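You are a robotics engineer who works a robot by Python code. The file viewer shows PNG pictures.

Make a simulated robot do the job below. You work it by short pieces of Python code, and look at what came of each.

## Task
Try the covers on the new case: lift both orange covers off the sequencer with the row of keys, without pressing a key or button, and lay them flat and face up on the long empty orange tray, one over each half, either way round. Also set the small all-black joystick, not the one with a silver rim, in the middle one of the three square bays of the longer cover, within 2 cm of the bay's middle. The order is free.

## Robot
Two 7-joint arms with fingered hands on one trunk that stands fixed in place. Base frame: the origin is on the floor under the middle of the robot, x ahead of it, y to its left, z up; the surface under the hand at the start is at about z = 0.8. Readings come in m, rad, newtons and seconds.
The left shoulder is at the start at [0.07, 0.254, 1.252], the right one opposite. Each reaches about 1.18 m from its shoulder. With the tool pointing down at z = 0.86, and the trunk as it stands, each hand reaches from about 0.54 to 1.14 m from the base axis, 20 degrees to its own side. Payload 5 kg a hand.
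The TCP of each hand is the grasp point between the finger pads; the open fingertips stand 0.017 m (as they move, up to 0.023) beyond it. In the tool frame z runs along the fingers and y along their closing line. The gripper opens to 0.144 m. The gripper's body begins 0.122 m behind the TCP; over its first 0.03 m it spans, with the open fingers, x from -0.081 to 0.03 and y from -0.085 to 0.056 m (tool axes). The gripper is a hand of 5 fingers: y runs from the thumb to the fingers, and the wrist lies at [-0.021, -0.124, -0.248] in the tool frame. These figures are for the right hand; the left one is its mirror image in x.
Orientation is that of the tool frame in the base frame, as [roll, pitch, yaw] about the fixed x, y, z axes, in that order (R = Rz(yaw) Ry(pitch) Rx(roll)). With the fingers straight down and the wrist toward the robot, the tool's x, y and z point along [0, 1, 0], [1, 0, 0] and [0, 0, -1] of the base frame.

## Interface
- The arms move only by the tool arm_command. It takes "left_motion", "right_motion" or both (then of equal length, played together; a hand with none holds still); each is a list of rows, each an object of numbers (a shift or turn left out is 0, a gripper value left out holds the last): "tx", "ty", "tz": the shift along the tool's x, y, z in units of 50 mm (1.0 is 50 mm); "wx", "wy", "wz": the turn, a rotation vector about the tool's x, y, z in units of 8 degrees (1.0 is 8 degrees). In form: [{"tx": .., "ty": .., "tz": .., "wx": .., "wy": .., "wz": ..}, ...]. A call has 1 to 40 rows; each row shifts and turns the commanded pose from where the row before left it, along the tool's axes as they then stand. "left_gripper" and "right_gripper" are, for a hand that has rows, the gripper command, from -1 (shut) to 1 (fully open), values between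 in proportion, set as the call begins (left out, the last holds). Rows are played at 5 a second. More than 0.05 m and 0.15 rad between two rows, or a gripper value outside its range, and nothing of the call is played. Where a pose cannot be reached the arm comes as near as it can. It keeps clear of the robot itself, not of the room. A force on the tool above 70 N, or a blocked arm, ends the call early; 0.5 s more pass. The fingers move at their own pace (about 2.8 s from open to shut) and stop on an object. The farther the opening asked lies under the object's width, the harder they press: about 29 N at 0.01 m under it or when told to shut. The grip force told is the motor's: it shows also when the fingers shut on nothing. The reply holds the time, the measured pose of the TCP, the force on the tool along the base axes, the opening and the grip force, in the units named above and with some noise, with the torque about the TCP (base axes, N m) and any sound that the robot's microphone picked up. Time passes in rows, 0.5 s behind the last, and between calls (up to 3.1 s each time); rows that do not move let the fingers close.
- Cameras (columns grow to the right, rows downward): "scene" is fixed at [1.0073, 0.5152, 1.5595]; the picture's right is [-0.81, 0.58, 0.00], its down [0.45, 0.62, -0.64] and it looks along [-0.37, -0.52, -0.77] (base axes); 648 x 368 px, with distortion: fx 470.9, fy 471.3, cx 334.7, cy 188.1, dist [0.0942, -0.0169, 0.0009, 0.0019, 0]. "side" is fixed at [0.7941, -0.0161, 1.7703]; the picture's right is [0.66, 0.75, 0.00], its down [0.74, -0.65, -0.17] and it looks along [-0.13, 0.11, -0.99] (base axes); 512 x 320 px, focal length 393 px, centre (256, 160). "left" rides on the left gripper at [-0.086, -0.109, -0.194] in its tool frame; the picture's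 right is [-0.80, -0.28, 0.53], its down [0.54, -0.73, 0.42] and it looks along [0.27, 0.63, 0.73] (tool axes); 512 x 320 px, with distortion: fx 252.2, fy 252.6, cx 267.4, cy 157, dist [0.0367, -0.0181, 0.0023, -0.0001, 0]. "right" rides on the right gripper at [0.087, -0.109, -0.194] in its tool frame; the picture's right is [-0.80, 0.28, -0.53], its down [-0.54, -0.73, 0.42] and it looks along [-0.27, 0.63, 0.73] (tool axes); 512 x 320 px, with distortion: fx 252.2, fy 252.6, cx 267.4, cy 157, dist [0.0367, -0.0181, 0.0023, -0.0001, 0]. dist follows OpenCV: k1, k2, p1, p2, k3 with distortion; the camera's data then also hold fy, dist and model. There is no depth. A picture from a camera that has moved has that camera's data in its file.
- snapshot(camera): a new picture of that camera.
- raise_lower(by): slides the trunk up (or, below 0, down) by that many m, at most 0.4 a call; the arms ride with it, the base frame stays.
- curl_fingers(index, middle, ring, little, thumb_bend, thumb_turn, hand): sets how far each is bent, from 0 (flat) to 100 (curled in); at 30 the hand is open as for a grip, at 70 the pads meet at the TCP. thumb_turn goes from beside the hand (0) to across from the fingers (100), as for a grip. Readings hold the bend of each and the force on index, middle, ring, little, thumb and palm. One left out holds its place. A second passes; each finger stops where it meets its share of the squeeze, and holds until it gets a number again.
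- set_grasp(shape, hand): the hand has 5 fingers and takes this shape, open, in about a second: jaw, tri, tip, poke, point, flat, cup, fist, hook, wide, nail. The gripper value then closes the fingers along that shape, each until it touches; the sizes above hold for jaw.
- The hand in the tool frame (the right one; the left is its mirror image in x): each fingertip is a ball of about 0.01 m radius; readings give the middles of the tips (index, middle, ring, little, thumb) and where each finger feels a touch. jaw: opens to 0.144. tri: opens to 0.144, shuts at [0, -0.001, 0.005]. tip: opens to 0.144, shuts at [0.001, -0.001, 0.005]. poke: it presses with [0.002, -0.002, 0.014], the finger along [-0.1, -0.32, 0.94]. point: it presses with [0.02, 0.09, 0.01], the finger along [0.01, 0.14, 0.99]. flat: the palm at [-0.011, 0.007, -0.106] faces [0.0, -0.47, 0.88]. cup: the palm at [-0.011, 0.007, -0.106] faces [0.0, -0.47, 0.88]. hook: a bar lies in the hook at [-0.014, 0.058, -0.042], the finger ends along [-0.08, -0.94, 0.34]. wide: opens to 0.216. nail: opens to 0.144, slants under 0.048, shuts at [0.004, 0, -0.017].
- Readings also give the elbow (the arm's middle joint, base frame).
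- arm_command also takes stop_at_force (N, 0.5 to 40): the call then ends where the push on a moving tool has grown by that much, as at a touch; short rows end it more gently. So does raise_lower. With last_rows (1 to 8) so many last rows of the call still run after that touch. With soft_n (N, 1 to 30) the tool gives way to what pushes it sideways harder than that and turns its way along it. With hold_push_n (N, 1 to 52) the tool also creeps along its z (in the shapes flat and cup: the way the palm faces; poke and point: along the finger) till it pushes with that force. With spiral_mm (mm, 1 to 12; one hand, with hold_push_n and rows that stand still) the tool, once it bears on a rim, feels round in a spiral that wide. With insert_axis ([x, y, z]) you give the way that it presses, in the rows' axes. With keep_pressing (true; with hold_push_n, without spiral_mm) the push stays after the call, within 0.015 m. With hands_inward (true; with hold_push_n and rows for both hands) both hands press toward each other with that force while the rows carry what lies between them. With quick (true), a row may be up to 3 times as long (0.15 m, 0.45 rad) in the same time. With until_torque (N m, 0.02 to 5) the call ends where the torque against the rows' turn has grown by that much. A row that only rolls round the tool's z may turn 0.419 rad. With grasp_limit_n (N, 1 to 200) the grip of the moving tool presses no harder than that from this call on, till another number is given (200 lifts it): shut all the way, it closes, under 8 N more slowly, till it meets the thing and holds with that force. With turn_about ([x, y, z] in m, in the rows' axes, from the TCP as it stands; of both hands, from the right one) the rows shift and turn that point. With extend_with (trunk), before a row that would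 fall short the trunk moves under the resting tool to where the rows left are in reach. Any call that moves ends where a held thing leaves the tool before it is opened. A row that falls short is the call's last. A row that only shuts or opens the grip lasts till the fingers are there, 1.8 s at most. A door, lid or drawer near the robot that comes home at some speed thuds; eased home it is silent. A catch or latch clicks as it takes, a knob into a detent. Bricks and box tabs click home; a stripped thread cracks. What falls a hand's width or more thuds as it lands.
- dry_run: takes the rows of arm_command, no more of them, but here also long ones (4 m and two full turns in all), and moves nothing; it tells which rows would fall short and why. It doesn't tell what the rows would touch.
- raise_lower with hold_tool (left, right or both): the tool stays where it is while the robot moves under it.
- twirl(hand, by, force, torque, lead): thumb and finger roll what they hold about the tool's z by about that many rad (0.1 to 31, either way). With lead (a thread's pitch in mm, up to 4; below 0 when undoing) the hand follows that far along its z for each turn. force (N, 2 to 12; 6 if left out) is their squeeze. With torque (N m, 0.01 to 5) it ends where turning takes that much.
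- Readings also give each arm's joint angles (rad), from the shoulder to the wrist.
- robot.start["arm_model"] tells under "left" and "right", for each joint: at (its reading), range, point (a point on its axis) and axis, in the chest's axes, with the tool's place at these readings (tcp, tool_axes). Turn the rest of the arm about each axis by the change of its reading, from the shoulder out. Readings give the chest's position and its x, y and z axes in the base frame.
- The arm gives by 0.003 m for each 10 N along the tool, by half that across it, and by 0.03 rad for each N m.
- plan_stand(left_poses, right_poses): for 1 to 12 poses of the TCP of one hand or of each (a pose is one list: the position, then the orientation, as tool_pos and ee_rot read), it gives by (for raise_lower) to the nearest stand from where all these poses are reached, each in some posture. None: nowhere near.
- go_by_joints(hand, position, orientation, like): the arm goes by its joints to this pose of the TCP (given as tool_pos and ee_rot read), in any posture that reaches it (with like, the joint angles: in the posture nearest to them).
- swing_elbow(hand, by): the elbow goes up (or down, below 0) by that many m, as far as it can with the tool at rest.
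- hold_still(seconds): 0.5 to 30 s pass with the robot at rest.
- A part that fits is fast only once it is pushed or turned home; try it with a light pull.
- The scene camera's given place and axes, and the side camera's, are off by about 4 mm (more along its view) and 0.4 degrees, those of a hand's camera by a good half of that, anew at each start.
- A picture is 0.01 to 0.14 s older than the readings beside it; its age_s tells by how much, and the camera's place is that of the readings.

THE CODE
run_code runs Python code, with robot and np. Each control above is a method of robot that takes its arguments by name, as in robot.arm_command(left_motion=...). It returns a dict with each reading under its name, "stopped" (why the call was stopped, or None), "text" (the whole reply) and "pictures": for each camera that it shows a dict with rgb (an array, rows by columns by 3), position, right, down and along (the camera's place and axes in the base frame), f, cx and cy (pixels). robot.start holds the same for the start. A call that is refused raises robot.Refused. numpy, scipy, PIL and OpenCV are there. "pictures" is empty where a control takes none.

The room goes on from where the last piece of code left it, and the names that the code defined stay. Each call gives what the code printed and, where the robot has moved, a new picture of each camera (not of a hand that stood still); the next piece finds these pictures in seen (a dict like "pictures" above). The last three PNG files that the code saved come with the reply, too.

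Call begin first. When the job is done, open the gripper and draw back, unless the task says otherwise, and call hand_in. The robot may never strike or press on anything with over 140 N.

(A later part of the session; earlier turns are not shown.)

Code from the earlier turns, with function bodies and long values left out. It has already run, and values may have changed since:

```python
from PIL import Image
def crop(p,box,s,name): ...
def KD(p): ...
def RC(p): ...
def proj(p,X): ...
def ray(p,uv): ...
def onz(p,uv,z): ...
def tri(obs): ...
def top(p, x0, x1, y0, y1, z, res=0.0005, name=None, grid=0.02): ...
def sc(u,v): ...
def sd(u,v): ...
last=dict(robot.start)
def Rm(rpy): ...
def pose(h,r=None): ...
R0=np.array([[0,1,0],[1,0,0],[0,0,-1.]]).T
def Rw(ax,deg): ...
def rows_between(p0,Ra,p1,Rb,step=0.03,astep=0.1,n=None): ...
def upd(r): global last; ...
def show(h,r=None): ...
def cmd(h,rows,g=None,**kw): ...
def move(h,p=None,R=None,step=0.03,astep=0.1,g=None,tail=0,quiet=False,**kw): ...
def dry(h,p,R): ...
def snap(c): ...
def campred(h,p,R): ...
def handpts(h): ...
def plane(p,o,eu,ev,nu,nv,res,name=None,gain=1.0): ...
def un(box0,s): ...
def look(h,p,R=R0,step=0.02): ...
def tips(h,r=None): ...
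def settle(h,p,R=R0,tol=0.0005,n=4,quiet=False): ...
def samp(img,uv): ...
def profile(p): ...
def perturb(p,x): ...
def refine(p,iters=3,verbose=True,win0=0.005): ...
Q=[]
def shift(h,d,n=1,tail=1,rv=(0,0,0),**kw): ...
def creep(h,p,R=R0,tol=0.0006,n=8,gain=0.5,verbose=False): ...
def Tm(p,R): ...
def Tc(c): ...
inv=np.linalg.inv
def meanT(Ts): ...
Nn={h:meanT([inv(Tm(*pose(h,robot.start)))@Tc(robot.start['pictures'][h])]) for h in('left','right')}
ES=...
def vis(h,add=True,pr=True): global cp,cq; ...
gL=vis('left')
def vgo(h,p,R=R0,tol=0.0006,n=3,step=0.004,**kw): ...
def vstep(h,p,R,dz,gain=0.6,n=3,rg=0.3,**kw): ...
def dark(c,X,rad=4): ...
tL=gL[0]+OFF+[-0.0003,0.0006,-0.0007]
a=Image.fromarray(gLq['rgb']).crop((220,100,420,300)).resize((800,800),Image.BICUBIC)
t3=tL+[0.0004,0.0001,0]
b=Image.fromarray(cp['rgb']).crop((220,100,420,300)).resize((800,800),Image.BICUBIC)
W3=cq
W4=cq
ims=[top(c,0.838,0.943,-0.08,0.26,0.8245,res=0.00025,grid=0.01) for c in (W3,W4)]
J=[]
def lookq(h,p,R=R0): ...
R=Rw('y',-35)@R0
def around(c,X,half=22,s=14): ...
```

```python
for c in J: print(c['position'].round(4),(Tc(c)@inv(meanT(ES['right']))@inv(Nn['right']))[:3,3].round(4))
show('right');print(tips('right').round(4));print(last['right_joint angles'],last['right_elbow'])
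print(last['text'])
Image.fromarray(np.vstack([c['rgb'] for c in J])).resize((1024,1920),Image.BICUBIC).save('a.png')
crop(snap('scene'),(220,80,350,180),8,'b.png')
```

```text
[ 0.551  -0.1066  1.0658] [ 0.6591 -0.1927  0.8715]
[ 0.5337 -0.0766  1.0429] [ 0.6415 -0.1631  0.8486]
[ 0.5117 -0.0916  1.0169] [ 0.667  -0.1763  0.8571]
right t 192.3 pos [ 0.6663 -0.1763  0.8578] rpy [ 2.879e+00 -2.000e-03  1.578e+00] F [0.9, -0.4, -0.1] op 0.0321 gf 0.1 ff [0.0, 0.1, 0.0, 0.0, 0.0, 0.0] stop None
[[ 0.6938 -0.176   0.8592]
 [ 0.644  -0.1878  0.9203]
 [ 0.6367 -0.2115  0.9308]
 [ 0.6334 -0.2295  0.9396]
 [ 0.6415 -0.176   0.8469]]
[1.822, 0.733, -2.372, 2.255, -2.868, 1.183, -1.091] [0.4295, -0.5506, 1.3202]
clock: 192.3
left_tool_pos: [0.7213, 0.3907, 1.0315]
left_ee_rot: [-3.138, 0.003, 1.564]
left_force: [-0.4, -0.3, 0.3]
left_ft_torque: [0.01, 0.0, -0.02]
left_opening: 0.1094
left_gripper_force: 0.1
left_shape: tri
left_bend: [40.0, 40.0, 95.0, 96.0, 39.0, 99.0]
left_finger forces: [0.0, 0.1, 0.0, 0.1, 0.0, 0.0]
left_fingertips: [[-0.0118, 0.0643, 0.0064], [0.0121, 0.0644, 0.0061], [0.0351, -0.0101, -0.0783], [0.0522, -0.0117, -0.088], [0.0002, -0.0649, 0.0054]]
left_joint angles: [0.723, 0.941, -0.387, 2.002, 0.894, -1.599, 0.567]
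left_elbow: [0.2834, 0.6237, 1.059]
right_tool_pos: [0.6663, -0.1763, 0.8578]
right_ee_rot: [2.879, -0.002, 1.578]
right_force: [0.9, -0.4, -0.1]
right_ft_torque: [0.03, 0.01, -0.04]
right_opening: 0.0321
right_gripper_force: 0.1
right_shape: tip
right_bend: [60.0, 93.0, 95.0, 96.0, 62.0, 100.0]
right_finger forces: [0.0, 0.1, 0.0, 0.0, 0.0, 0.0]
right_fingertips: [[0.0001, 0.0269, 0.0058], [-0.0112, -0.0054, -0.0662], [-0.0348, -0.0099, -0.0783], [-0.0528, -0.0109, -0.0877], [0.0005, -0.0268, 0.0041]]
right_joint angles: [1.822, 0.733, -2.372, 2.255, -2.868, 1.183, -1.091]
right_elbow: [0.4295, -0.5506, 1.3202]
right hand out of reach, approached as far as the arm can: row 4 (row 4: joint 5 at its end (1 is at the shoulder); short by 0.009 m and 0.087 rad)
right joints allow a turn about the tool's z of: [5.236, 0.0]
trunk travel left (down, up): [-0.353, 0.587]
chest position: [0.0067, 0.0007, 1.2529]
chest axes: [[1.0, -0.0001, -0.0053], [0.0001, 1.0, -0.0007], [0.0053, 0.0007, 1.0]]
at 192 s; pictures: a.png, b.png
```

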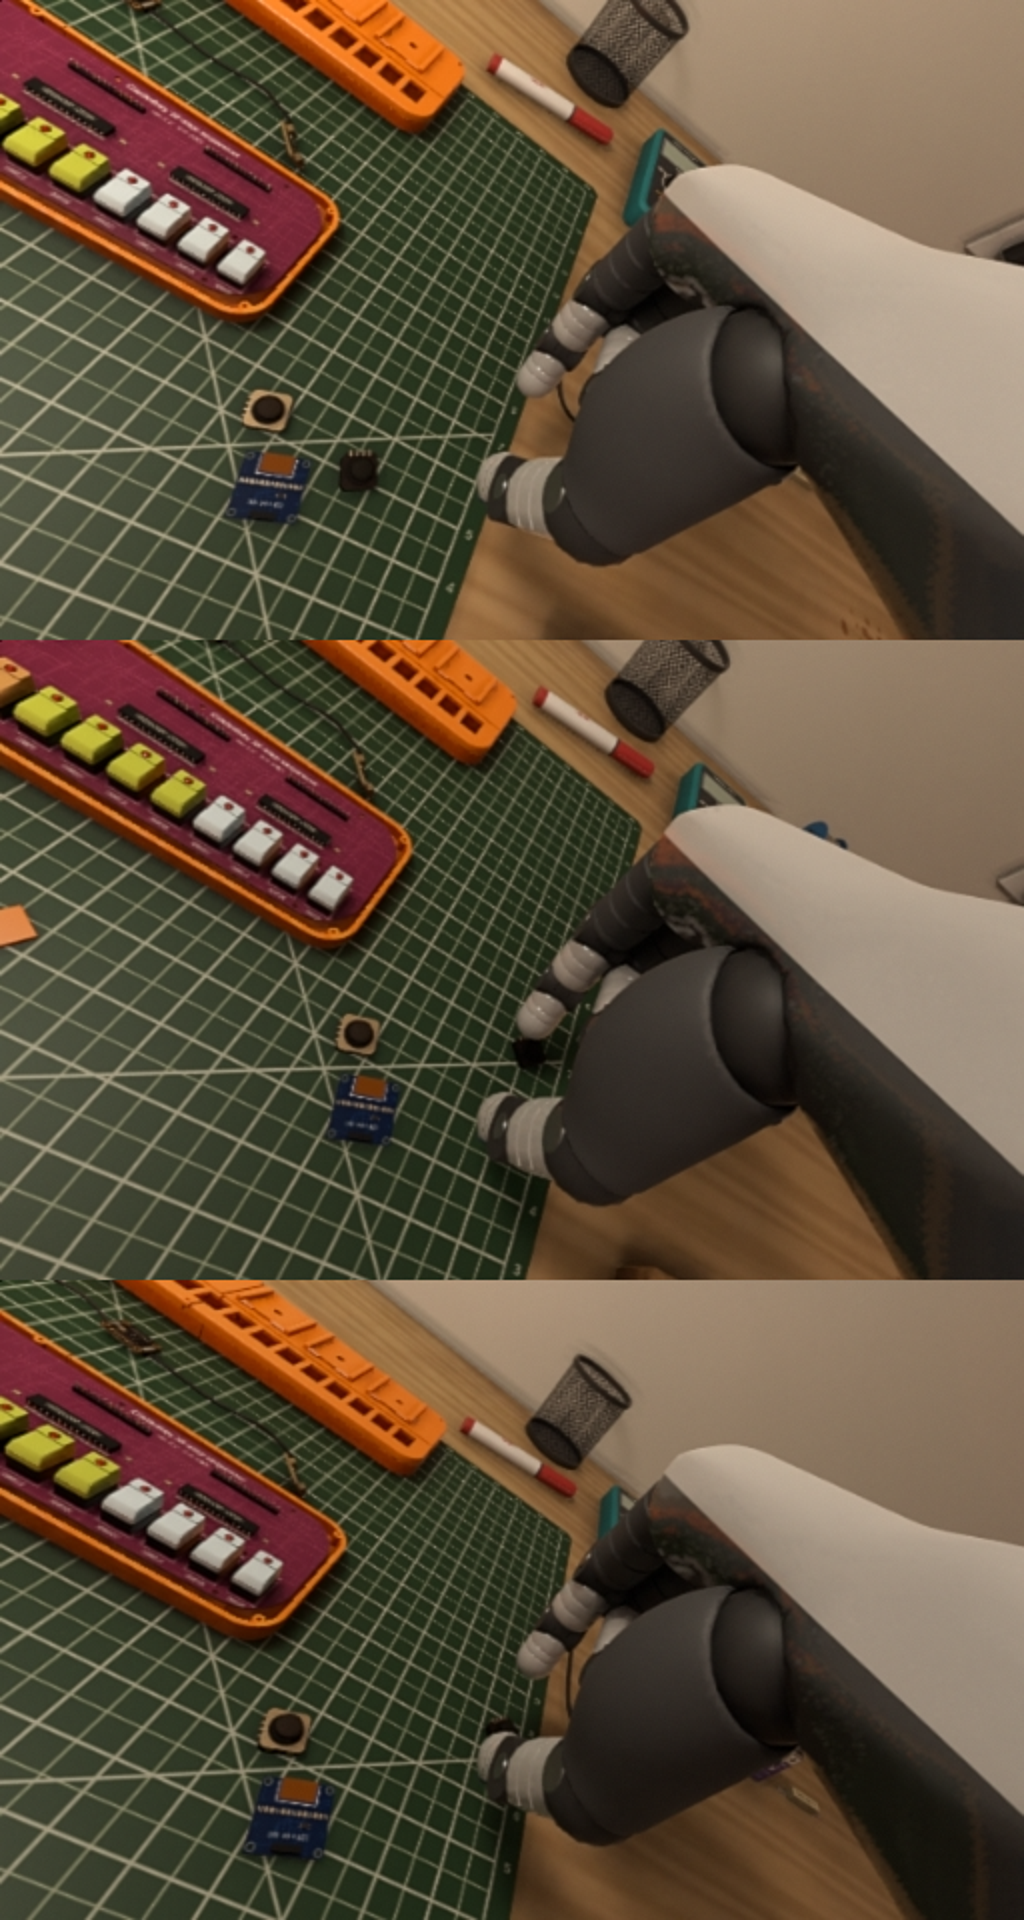

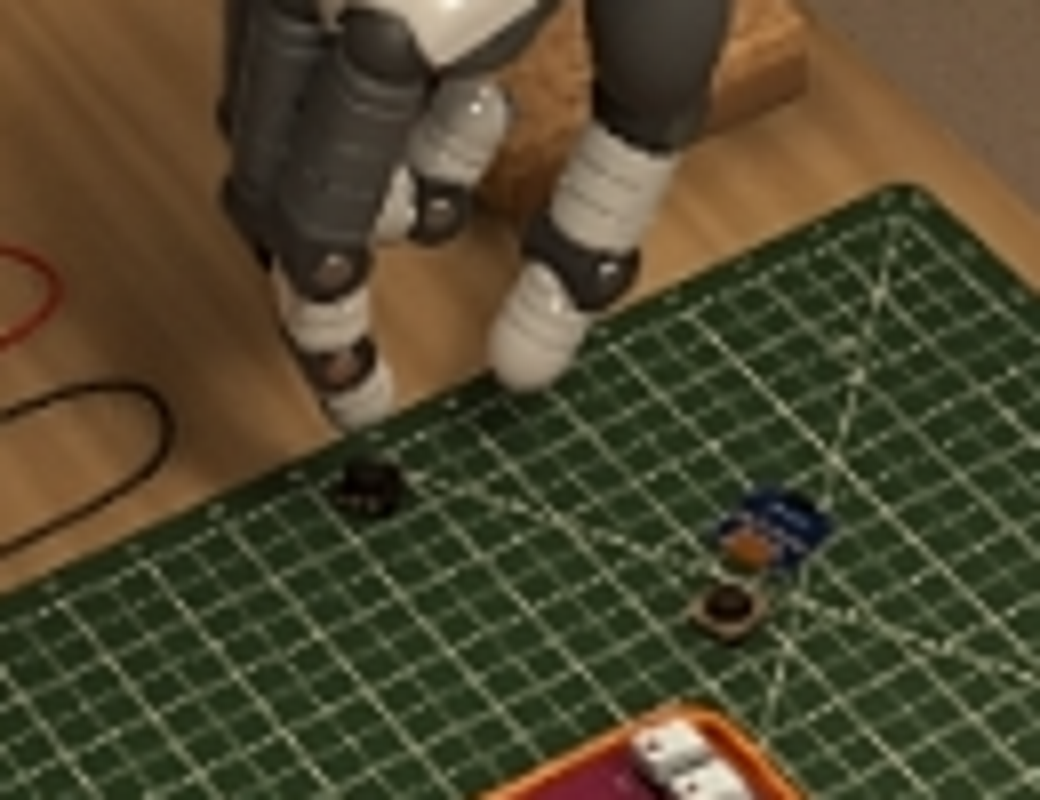

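```python
shift('right',[0,0,0.05],n=5);show('right')
move('right',[0.70,-0.23,0.91],R0,step=0.02,tail=2);print(last['right_joint angles'],last['right_elbow'])
vis('right');J=[cq]
move('right',[0.72,-0.235,0.875],R0,step=0.01,tail=2);vis('right');J.append(cq)
ims=[top(c,0.58,0.74,-0.23,-0.07,0.806,res=0.00025,grid=0.01) for c in (Q[7],J[0],J[1])]
Image.fromarray((255*(np.hstack(ims)/255.)**0.7).astype(np.uint8)).save('a.png')
```

```text
right t 193.9 pos [ 0.6666 -0.1748  0.9089] rpy [2.881e+00 2.000e-03 1.574e+00] F [0.1, 0.9, -0.3] op 0.0321 gf 0.1 ff [0.1, 0.0, 0.1, 0.0, 0.1, 0.1] stop None
right t 195.6 pos [ 0.6987 -0.2303  0.9078] rpy [ 3.141e+00 -1.000e-03  1.570e+00] F [0.1, -0.4, 0.2] op 0.0321 gf 0.1 ff [0.1, 0.1, 0.0, 0.0, 0.1, 0.1] stop None
[1.864, 0.901, -2.161, 2.103, -2.307, 1.004, -1.642] [0.3768, -0.5982, 1.3286]
vis [ 0.6994 -0.2307  0.9074] [3.9 0.3 2. ] | read [ 0.6989 -0.2314  0.9073] [3.7 0.  3.2]
right t 197.0 pos [ 0.7202 -0.236   0.8756] rpy [ 3.141e+00 -1.000e-03  1.570e+00] F [0.1, 0.2, 0.0] op 0.0321 gf 0.1 ff [0.0, 0.0, 0.0, 0.0, 0.0, 0.1] stop None
vis [ 0.7204 -0.2362  0.875 ] [3.7 0.9 2.1] | read [ 0.7202 -0.2371  0.8748] [3.5 1.1 1.1]
at 197 s; pictures: scene, right, side, a.png
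```

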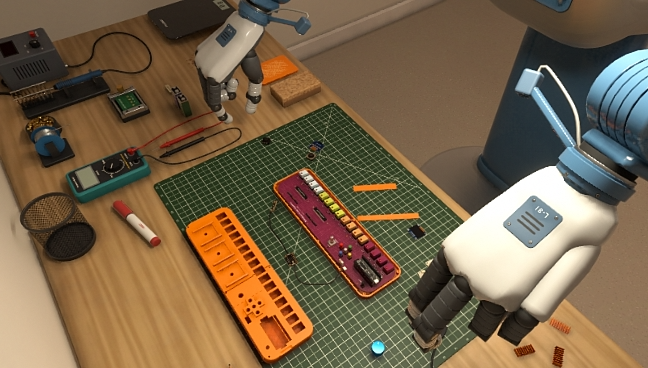

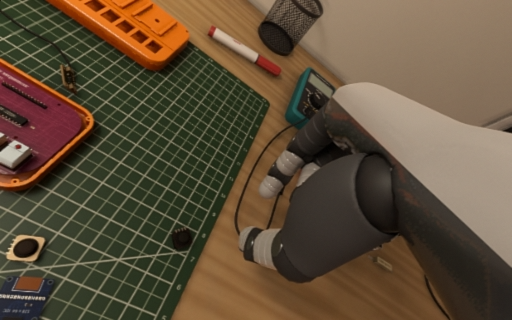

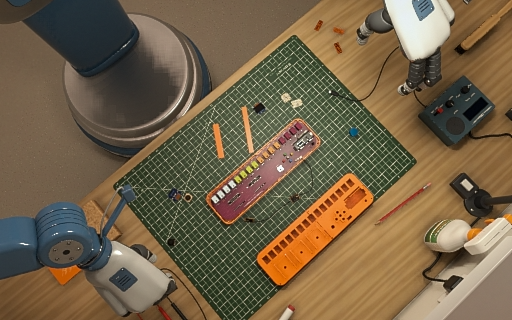

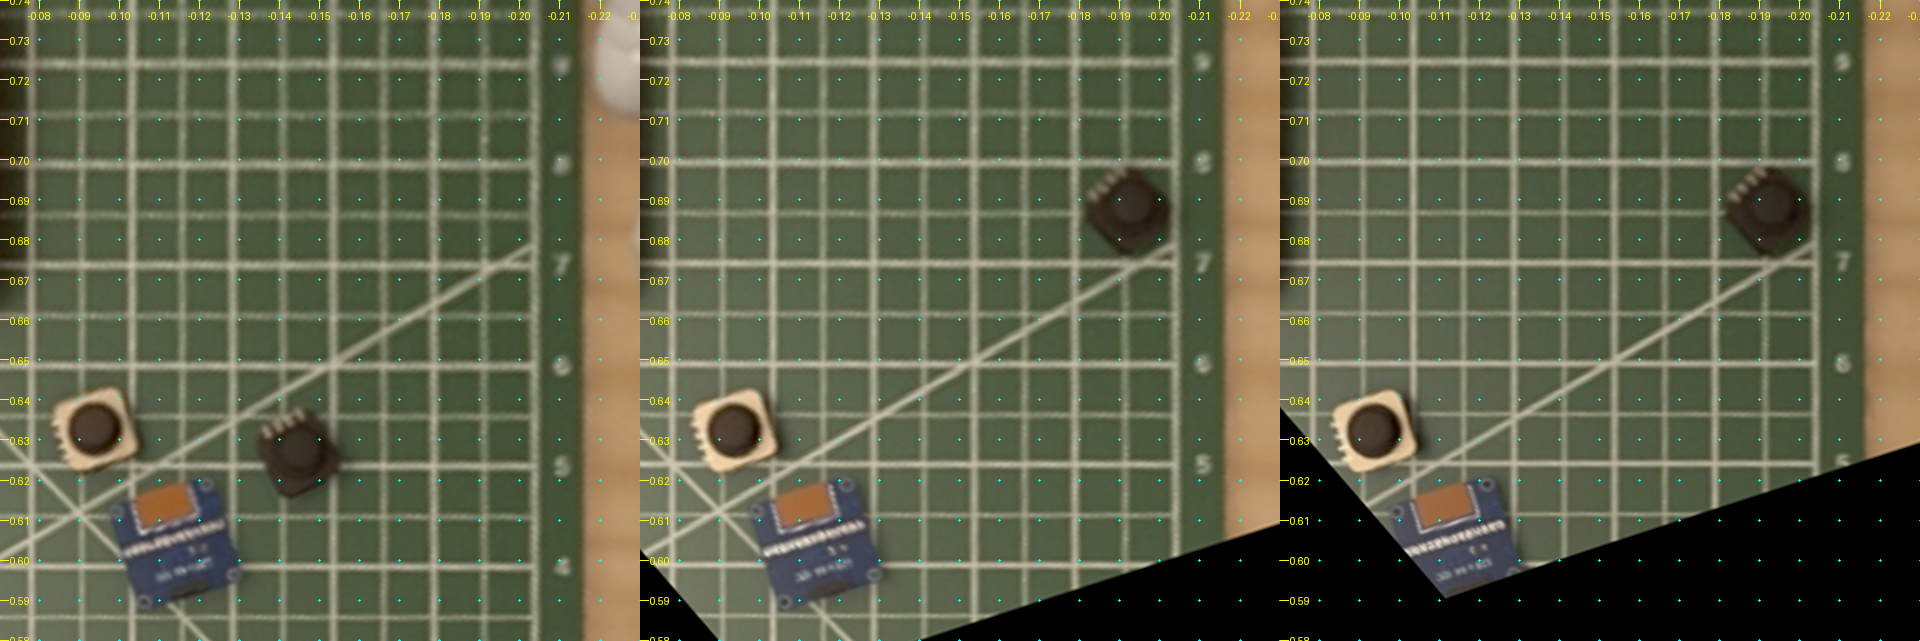

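```python
move('right',[0.71,-0.225,0.90],R0,step=0.015,quiet=True)
r=upd(robot.set_grasp(shape='nail',hand='right'));print(r['right_fingertips'],r['right_opening'])
for g in [-0.4,-0.55,-0.62,-0.75,-0.6]:
    r=cmd('right',[dict(tx=0)]*6,g=g); print(g,r['right_fingertips'],r['right_opening'],r['right_bend'])
RJ=Rw('z',-48)@R0
dry('right',[0.687,-0.192,0.82],RJ)
dry('right',[0.687,-0.192,0.82],Rw('z',42)@R0)
vis('right')
ims=[top(c,0.665,0.71,-0.215,-0.17,0.807,res=0.00008,grid=0.005) for c in (J[0],J[1],cq)]
Image.fromarray((255*(np.hstack(ims)/255.)**0.6).astype(np.uint8)).save('a.png')
```

```text
[[0.0008, 0.0804, 0.004], [-0.0112, -0.0054, -0.0662], [-0.0348, -0.0099, -0.0783], [-0.0528, -0.0109, -0.0877], [0.0013, -0.0798, 0.0039]] 0.1387
-0.4 [[0.0021, 0.0324, -0.0162], [-0.0115, -0.005, -0.0666], [-0.0349, -0.0101, -0.0792], [-0.0515, -0.0127, -0.0875], [0.0019, -0.0332, -0.018]] 0.0422 [69.0, 93.0, 95.0, 96.0, 48.0, 100.0]
-0.55 [[0.0027, 0.0253, -0.0159], [-0.0115, -0.005, -0.0666], [-0.0348, -0.0102, -0.0783], [-0.0522, -0.0123, -0.0871], [0.0035, -0.0276, -0.018]] 0.0328 [71.0, 93.0, 95.0, 96.0, 48.0, 100.0]
-0.62 [[0.003, 0.024, -0.0163], [-0.0117, -0.0055, -0.068], [-0.0351, -0.0103, -0.0789], [-0.0514, -0.0114, -0.0878], [0.0031, -0.0254, -0.0179]] 0.028 [72.0, 93.0, 95.0, 96.0, 48.0, 100.0]
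-0.75 [[0.0039, 0.0187, -0.0154], [-0.0123, -0.0063, -0.0663], [-0.0367, -0.0094, -0.0773], [-0.0514, -0.0114, -0.0878], [0.0035, -0.0203, -0.0183]] 0.0173 [73.0, 93.0, 95.0, 96.0, 50.0, 100.0]
-0.6 [[0.0033, 0.0243, -0.0152], [-0.011, -0.0042, -0.0677], [-0.0367, -0.0094, -0.0773], [-0.0514, -0.0114, -0.0878], [0.0033, -0.0267, -0.0186]] 0.0244 [71.0, 93.0, 95.0, 96.0, 48.0, 100.0]
every row is in reach
right fingertips at the last pose, as now bent (base frame): [[0.707, -0.208, 0.835], [0.676, -0.196, 0.887], [0.655, -0.208, 0.898], [0.642, -0.218, 0.908], [0.673, -0.171, 0.838]]
every row is in reach
right fingertips at the last pose, as now bent (base frame): [[0.704, -0.173, 0.835], [0.693, -0.204, 0.887], [0.705, -0.225, 0.898], [0.714, -0.238, 0.908], [0.667, -0.207, 0.838]]
vis [ 0.7088 -0.2253  0.9008] [ 3.9 -0.4  1.8] | read [ 0.7088 -0.2255  0.9008] [3.9 0.7 2.7]
at 214 s; pictures: scene, right, side, a.png
```

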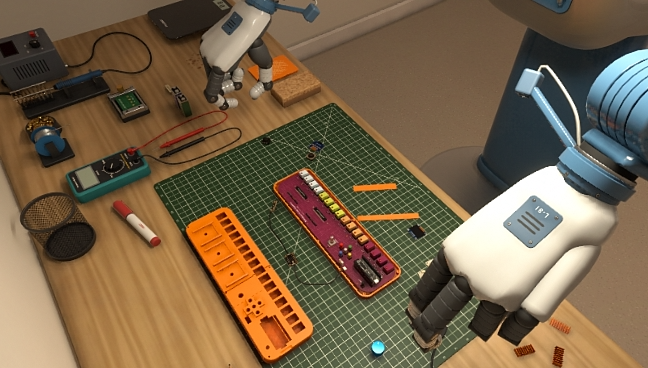

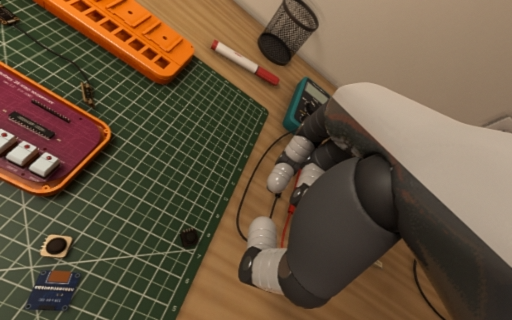

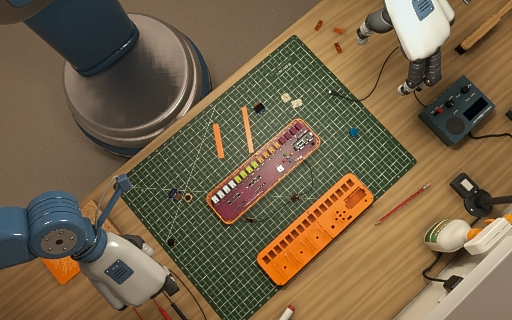

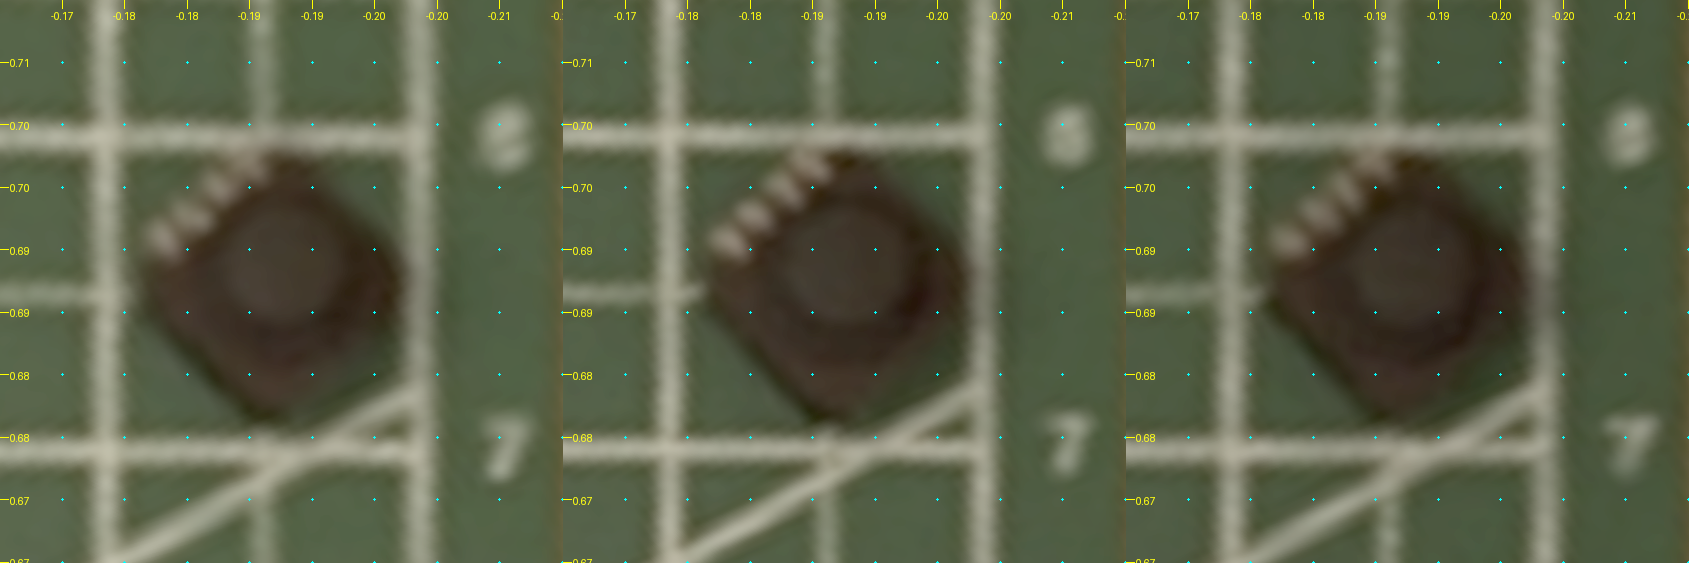

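```python
RJ=Rw('z',-49)@R0
JC=np.array([0.6872,-0.192,0])
MID=np.array([0.0033,-0.001,0])
def tcp_for(c,R,z): 
    p=np.array(c,float)-R@MID; p[2]=z; return p
r=cmd('right',[dict(tx=0)]*3,g=-0.56);print(r['right_fingertips'],r['right_opening'])
move('right',tcp_for(JC,RJ,0.87),RJ,step=0.015,astep=0.08,tail=2);vis('right')
vgo('right',tcp_for(JC,RJ,0.825),RJ,n=1,step=0.005,stop_at_force=3)
print(tips('right').round(4))
I=top(cq,0.65,0.73,-0.23,-0.15,0.807,res=0.0001,grid=0.01);Image.fromarray((255*(np.array(I)/255.)**0.6).astype(np.uint8)).save('a.png')
crop(snap('scene'),(210,80,340,180),8,'b.png')
```

```text
[[0.0025, 0.0262, -0.0156], [-0.011, -0.0042, -0.0677], [-0.0367, -0.0094, -0.0773], [-0.0514, -0.0114, -0.0878], [0.0024, -0.0274, -0.0175]] 0.0313
right t 217.6 pos [ 0.6866 -0.1949  0.869 ] rpy [3.139 0.004 0.716] F [0.6, -0.5, -0.4] op 0.0317 gf 0.1 ff [0.0, 0.0, 0.0, 0.0, 0.1, 0.1] stop None
vis [ 0.6865 -0.1939  0.8688] [-1.500e+00  3.000e-01 -8.501e+02] | read [ 0.6877 -0.1952  0.8692] [-1.600e+00  1.000e-01 -8.511e+02]
vis [ 0.6865 -0.194   0.8688] [-1.500e+00  3.000e-01 -8.501e+02] | read [ 0.6877 -0.1952  0.8692] [-1.600e+00  1.000e-01 -8.511e+02]
vis [ 0.6861 -0.1949  0.8254] [ 5.100e+00 -6.000e-01 -8.596e+02] | read [ 0.6876 -0.1956  0.8257] [   4.5    1.3 -858.9]
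[[ 0.7074 -0.2142  0.8418]
 [ 0.6773 -0.2001  0.8939]
 [ 0.6544 -0.2129  0.9034]
 [ 0.642  -0.221   0.9139]
 [ 0.6725 -0.1736  0.8438]]
at 220 s; pictures: scene, right, side, a.png, b.png
```

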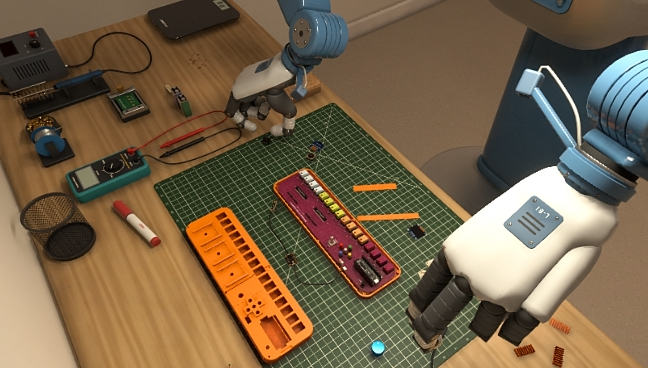

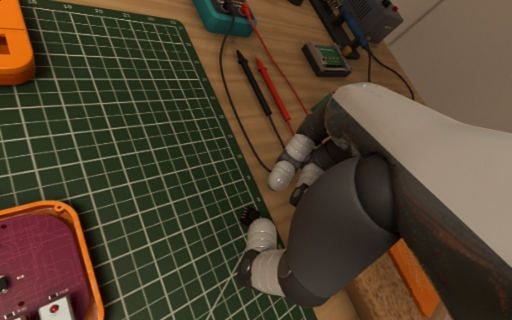

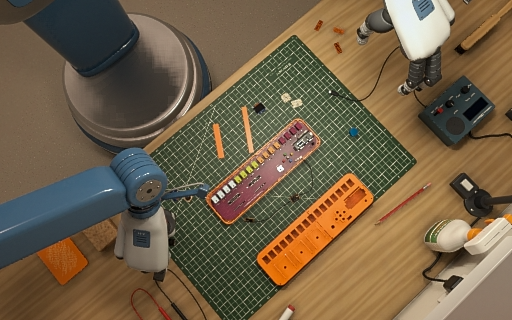

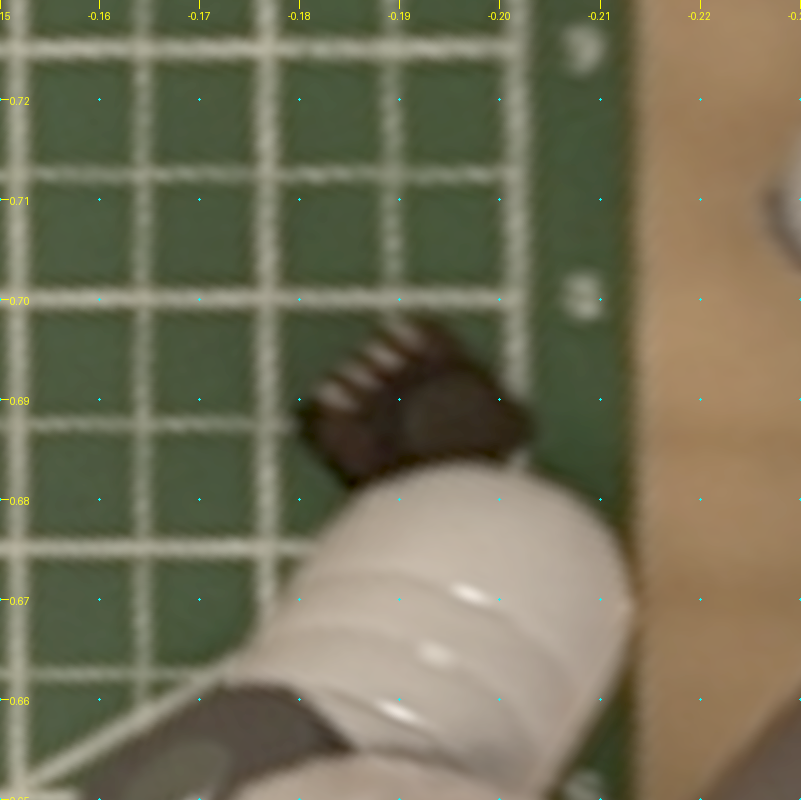

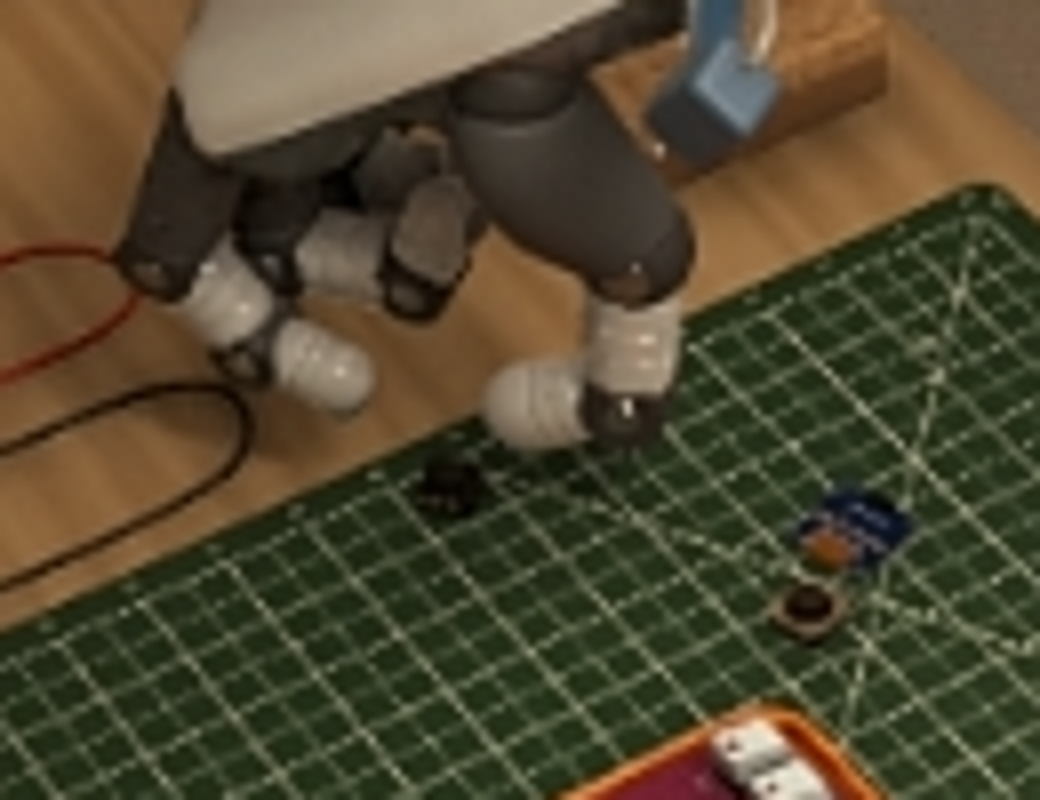

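```python
np.set_printoptions(suppress=True)
MID=np.array([0.003,-0.0007,0])
vgo('right',tcp_for(JC,RJ,0.81),RJ,n=1,step=0.004,stop_at_force=3)
vstep('right',tcp_for(JC,RJ,0.801),RJ,-0.009,gain=0.8,n=5,stop_at_force=2.5)
vis('right');show('right')
crop(cp,(200,130,340,290),6,'a.png')
crop(snap('scene'),(210,80,340,180),8,'b.png')
```

```text
vis [ 0.6861 -0.1949  0.8254] [   5.1   -0.6 -859.6] | read [ 0.6876 -0.1956  0.8257] [   4.5    1.3 -858.9]
vis [ 0.6856 -0.1944  0.809 ] [  -3.1    2.4 -854.2] | read [ 0.6863 -0.1959  0.8094] [  -4.7    3.7 -853.8]
err mm [ 0.3 -0.4 -0.1] mrad [-1.5  3.   1. ] F [-0.1, 0.1, 0.3] [0.0, 0.0, 0.0, 0.1, 0.0, 0.1] None
vis [ 0.6857 -0.1949  0.8009] [  -2.7    2.2 -854.2] | read [ 0.6853 -0.1952  0.8001] [  -4.     3.5 -855.4]
right t 223.3 pos [ 0.6853 -0.1956  0.8025] rpy [-3.14   0.005  0.716] F [-0.1, 0.1, 0.3] op 0.0317 gf 0.1 ff [0.0, 0.0, 0.0, 0.1, 0.0, 0.1] stop None
at 223 s; pictures: scene, right, side, a.png, b.png
```

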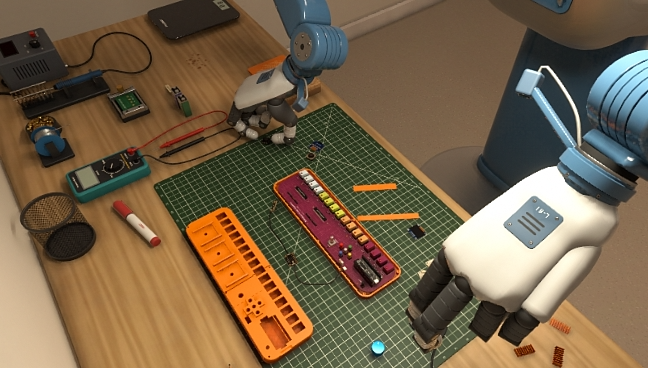

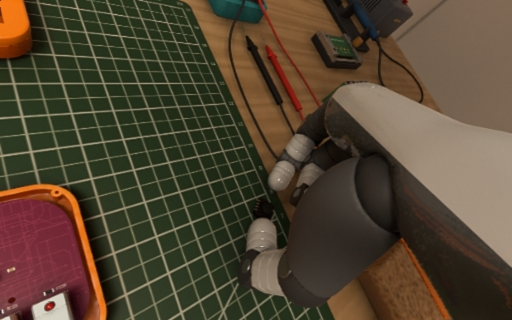

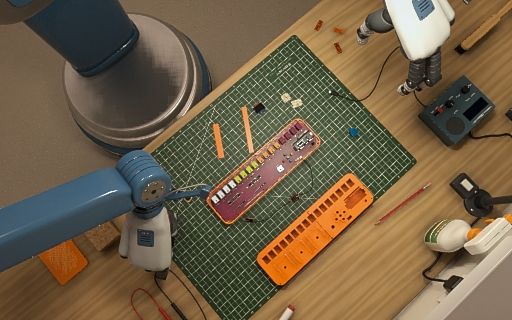

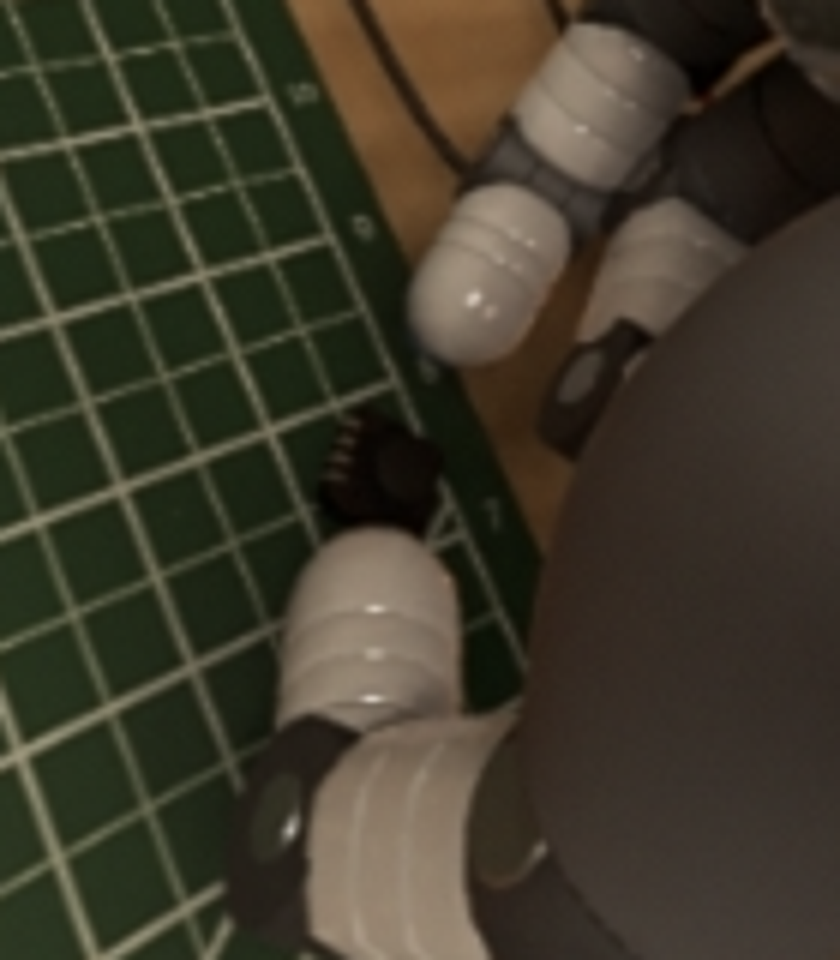

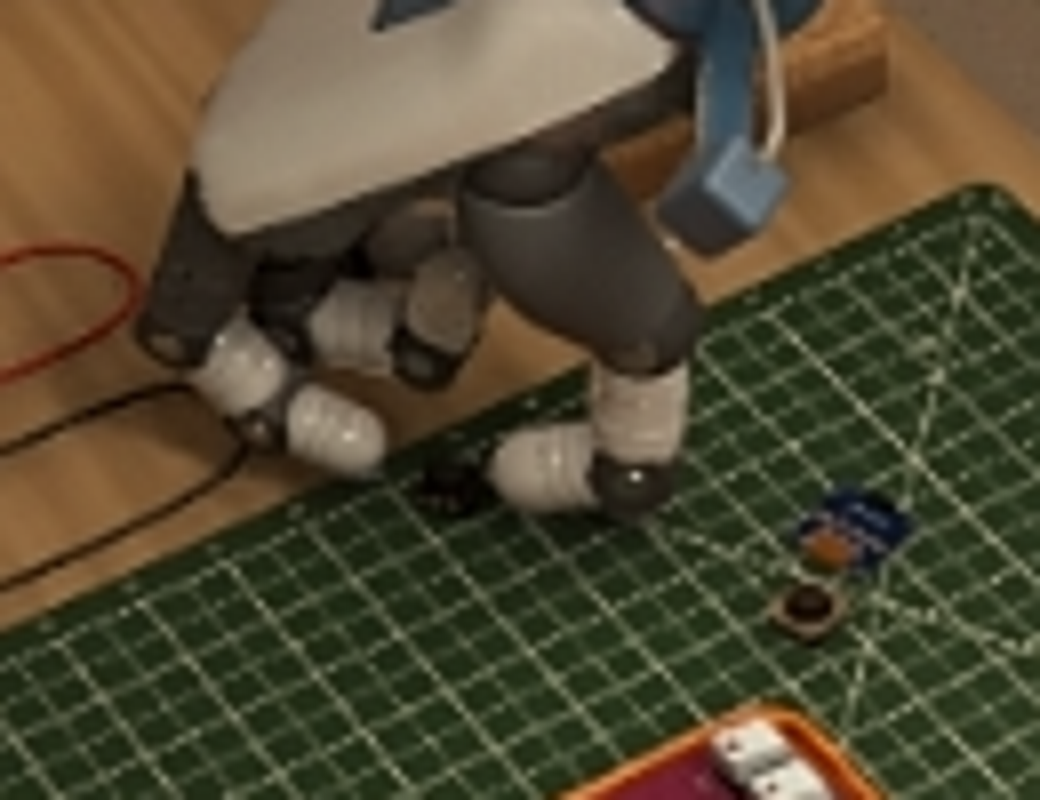

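```python
r=cmd('right',[dict(tx=0)]*6,hold_push_n=3);show('right');print(r['right_touch'])
vis('right');crop(cp,(200,130,340,290),6,'a.png')
if r['right_force'][2]<1.5:
    r=cmd('right',[dict(tx=0)]*5,hold_push_n=3);show('right');print(r['right_touch'])
r=cmd('right',[dict(tx=0)]*10,g=-1,grasp_limit_n=5,hold_push_n=3);show('right');print(r['right_touch'],r['right_fingertips'])
gJ=vis('right');gJq=cq;crop(cp,(200,130,340,290),6,'b.png')
crop(snap('scene'),(210,80,340,180),8,'c.png')
```

```text
right t 224.7 pos [ 0.6857 -0.1957  0.7967] rpy [3.139 0.004 0.712] F [0.5, -0.3, 4.4] op 0.0322 gf 0.1 ff [4.0, 0.0, 0.1, 0.0, 0.0, 0.0] stop None
[[0.0082, 0.0207, -0.0061], None, None, None, None]
vis [ 0.6857 -0.195   0.7966] [  -2.7   -1.3 -855. ] | read [ 0.6869 -0.1965  0.7971] [  -1.8   -2.6 -855.4]
right t 228.1 pos [ 0.6857 -0.1953  0.797 ] rpy [-3.141  0.004  0.714] F [0.3, -0.4, 3.9] op 0.0098 gf 4.9 ff [6.9, 0.0, 0.0, 0.0, 4.9, 0.1] stop None
[[0.0017, 0.0068, -0.0078], None, None, None, [-0.0011, -0.0101, -0.0074]] [[0.0036, 0.0138, -0.0156], [-0.0119, -0.0049, -0.0803], [-0.0358, -0.0068, -0.0905], [-0.0516, -0.008, -0.0977], [0.0036, -0.0181, -0.0177]]
vis [ 0.6858 -0.1947  0.7969] [  -1.8    1.1 -854.2] | read [ 0.687  -0.1961  0.7973] [  -1.     0.2 -854.5]
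at 228 s; pictures: scene, right, side, a.png, b.png, c.png
```

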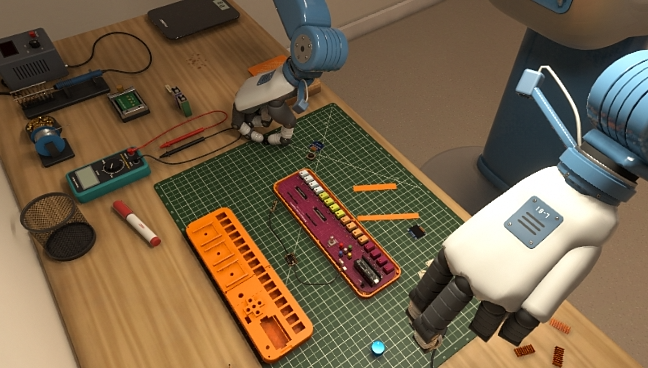

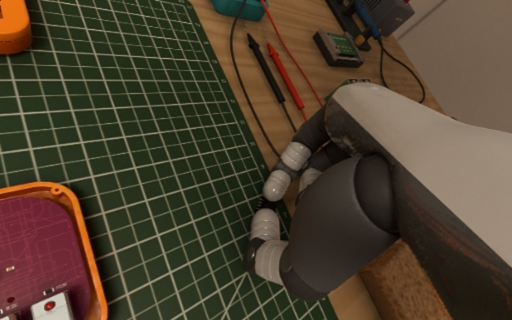

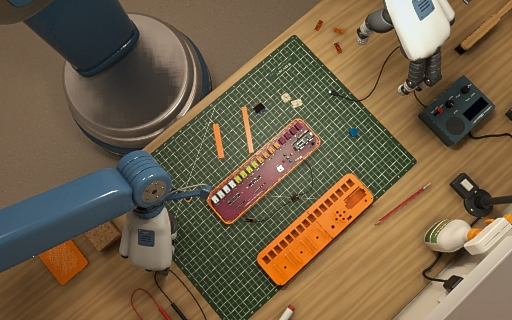

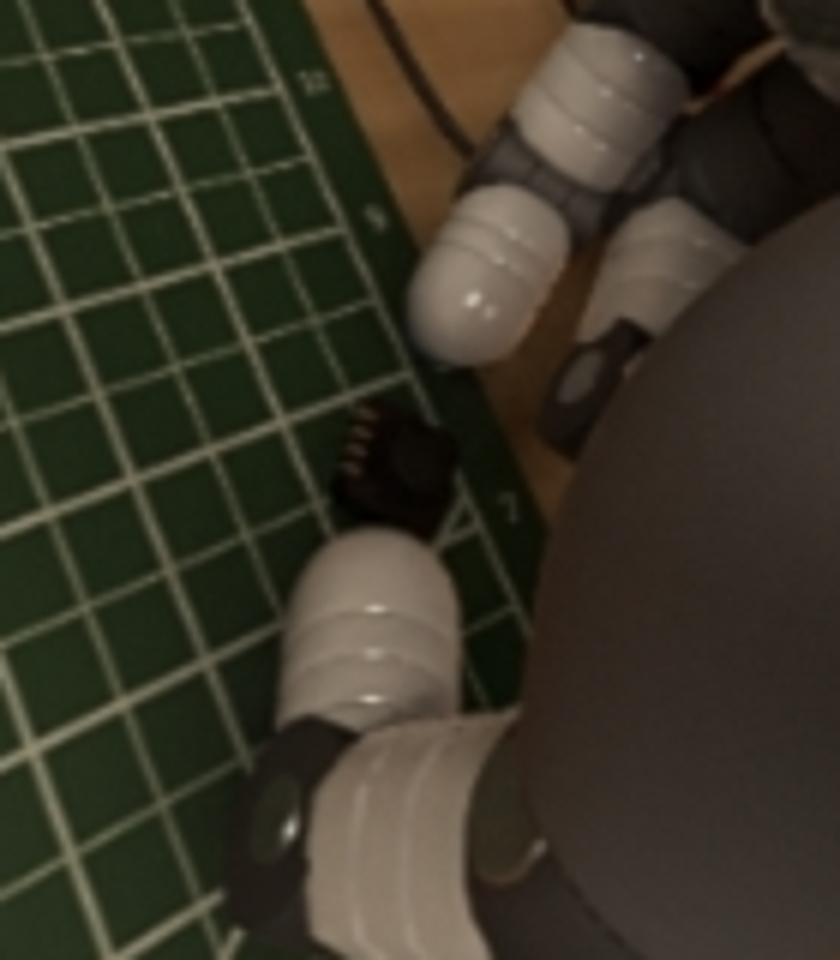

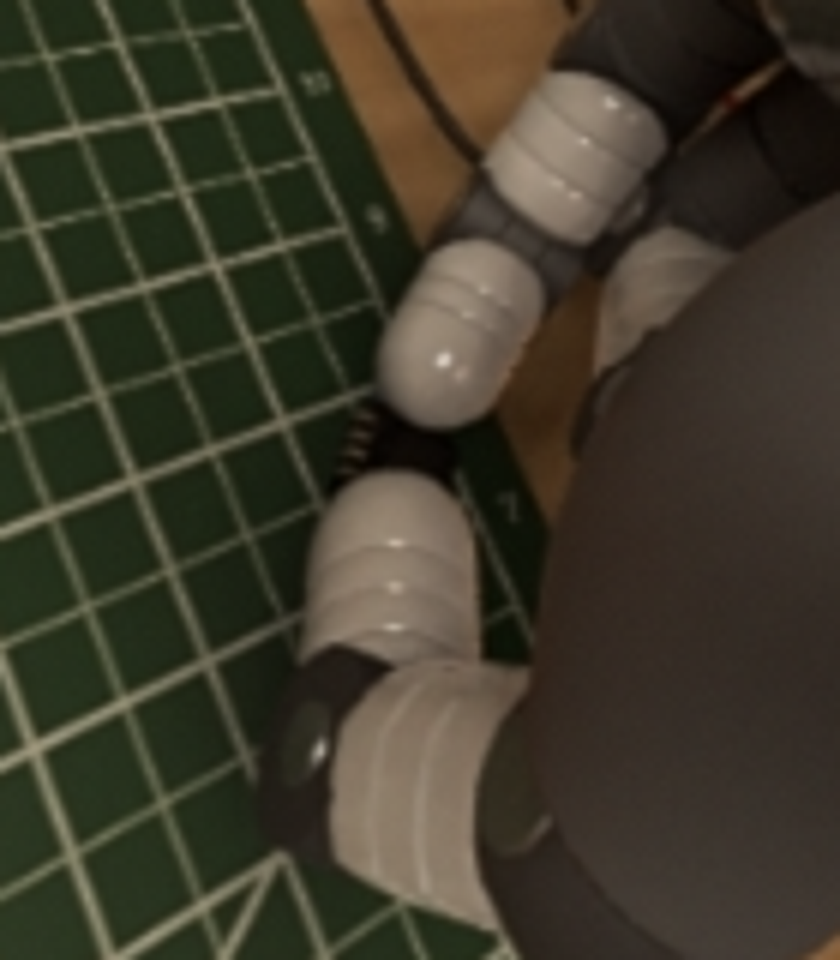

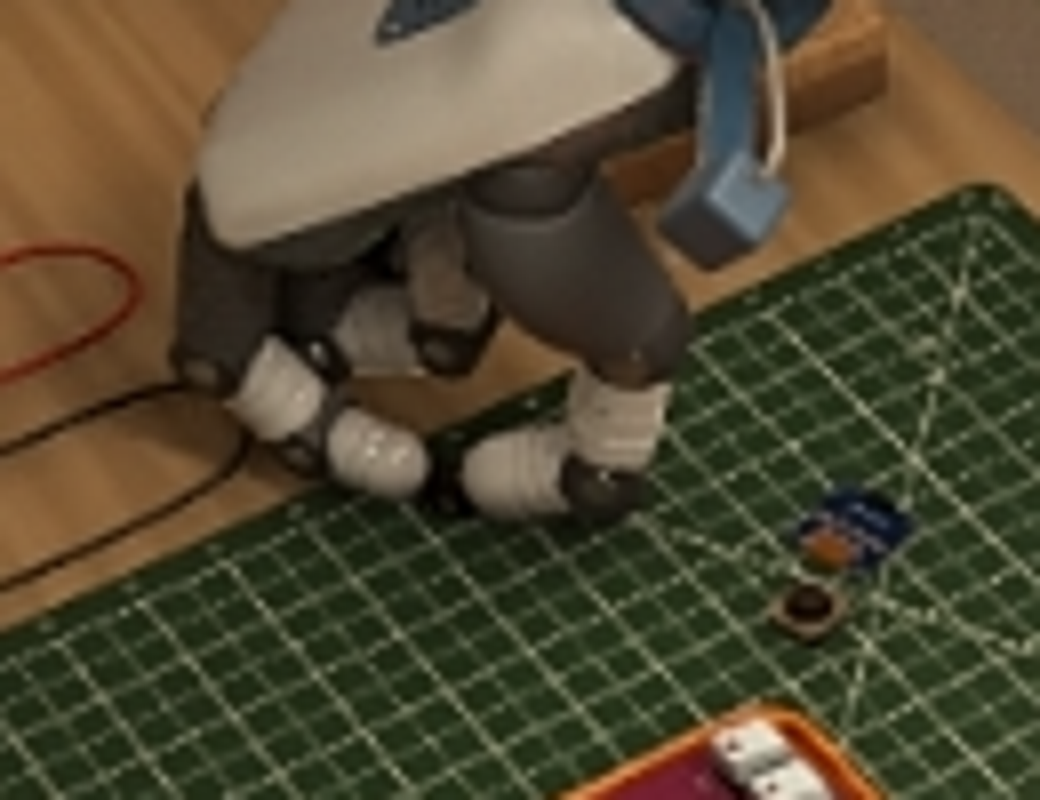

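```python
r=shift('right',[0,0,0.016],n=4,tail=2);show('right');print(r['right_touch'],r['right_fingertips'])
vis('right');crop(cp,(200,130,340,290),6,'a.png')
crop(snap('scene'),(210,80,340,180),8,'c.png')
```

```text
right t 229.4 pos [ 0.6853 -0.1959  0.8129] rpy [-3.141  0.006  0.714] F [-0.3, 0.7, -0.7] op 0.0091 gf 4.9 ff [3.6, 0.0, 0.1, 0.0, 3.8, 0.0] stop None
[[-0.0019, 0.0069, -0.0065], None, None, None, [-0.002, -0.0099, -0.0058]] [[0.0036, 0.0138, -0.0156], [-0.0119, -0.0049, -0.0803], [-0.0358, -0.0068, -0.0905], [-0.0516, -0.008, -0.0977], [0.0032, -0.0178, -0.0174]]
vis [ 0.6852 -0.1953  0.8124] [  -2.7    0.8 -854.5] | read [ 0.6857 -0.1955  0.8115] [  -3.2    1.8 -856. ]
at 229 s; pictures: scene, right, side, a.png, c.png
```

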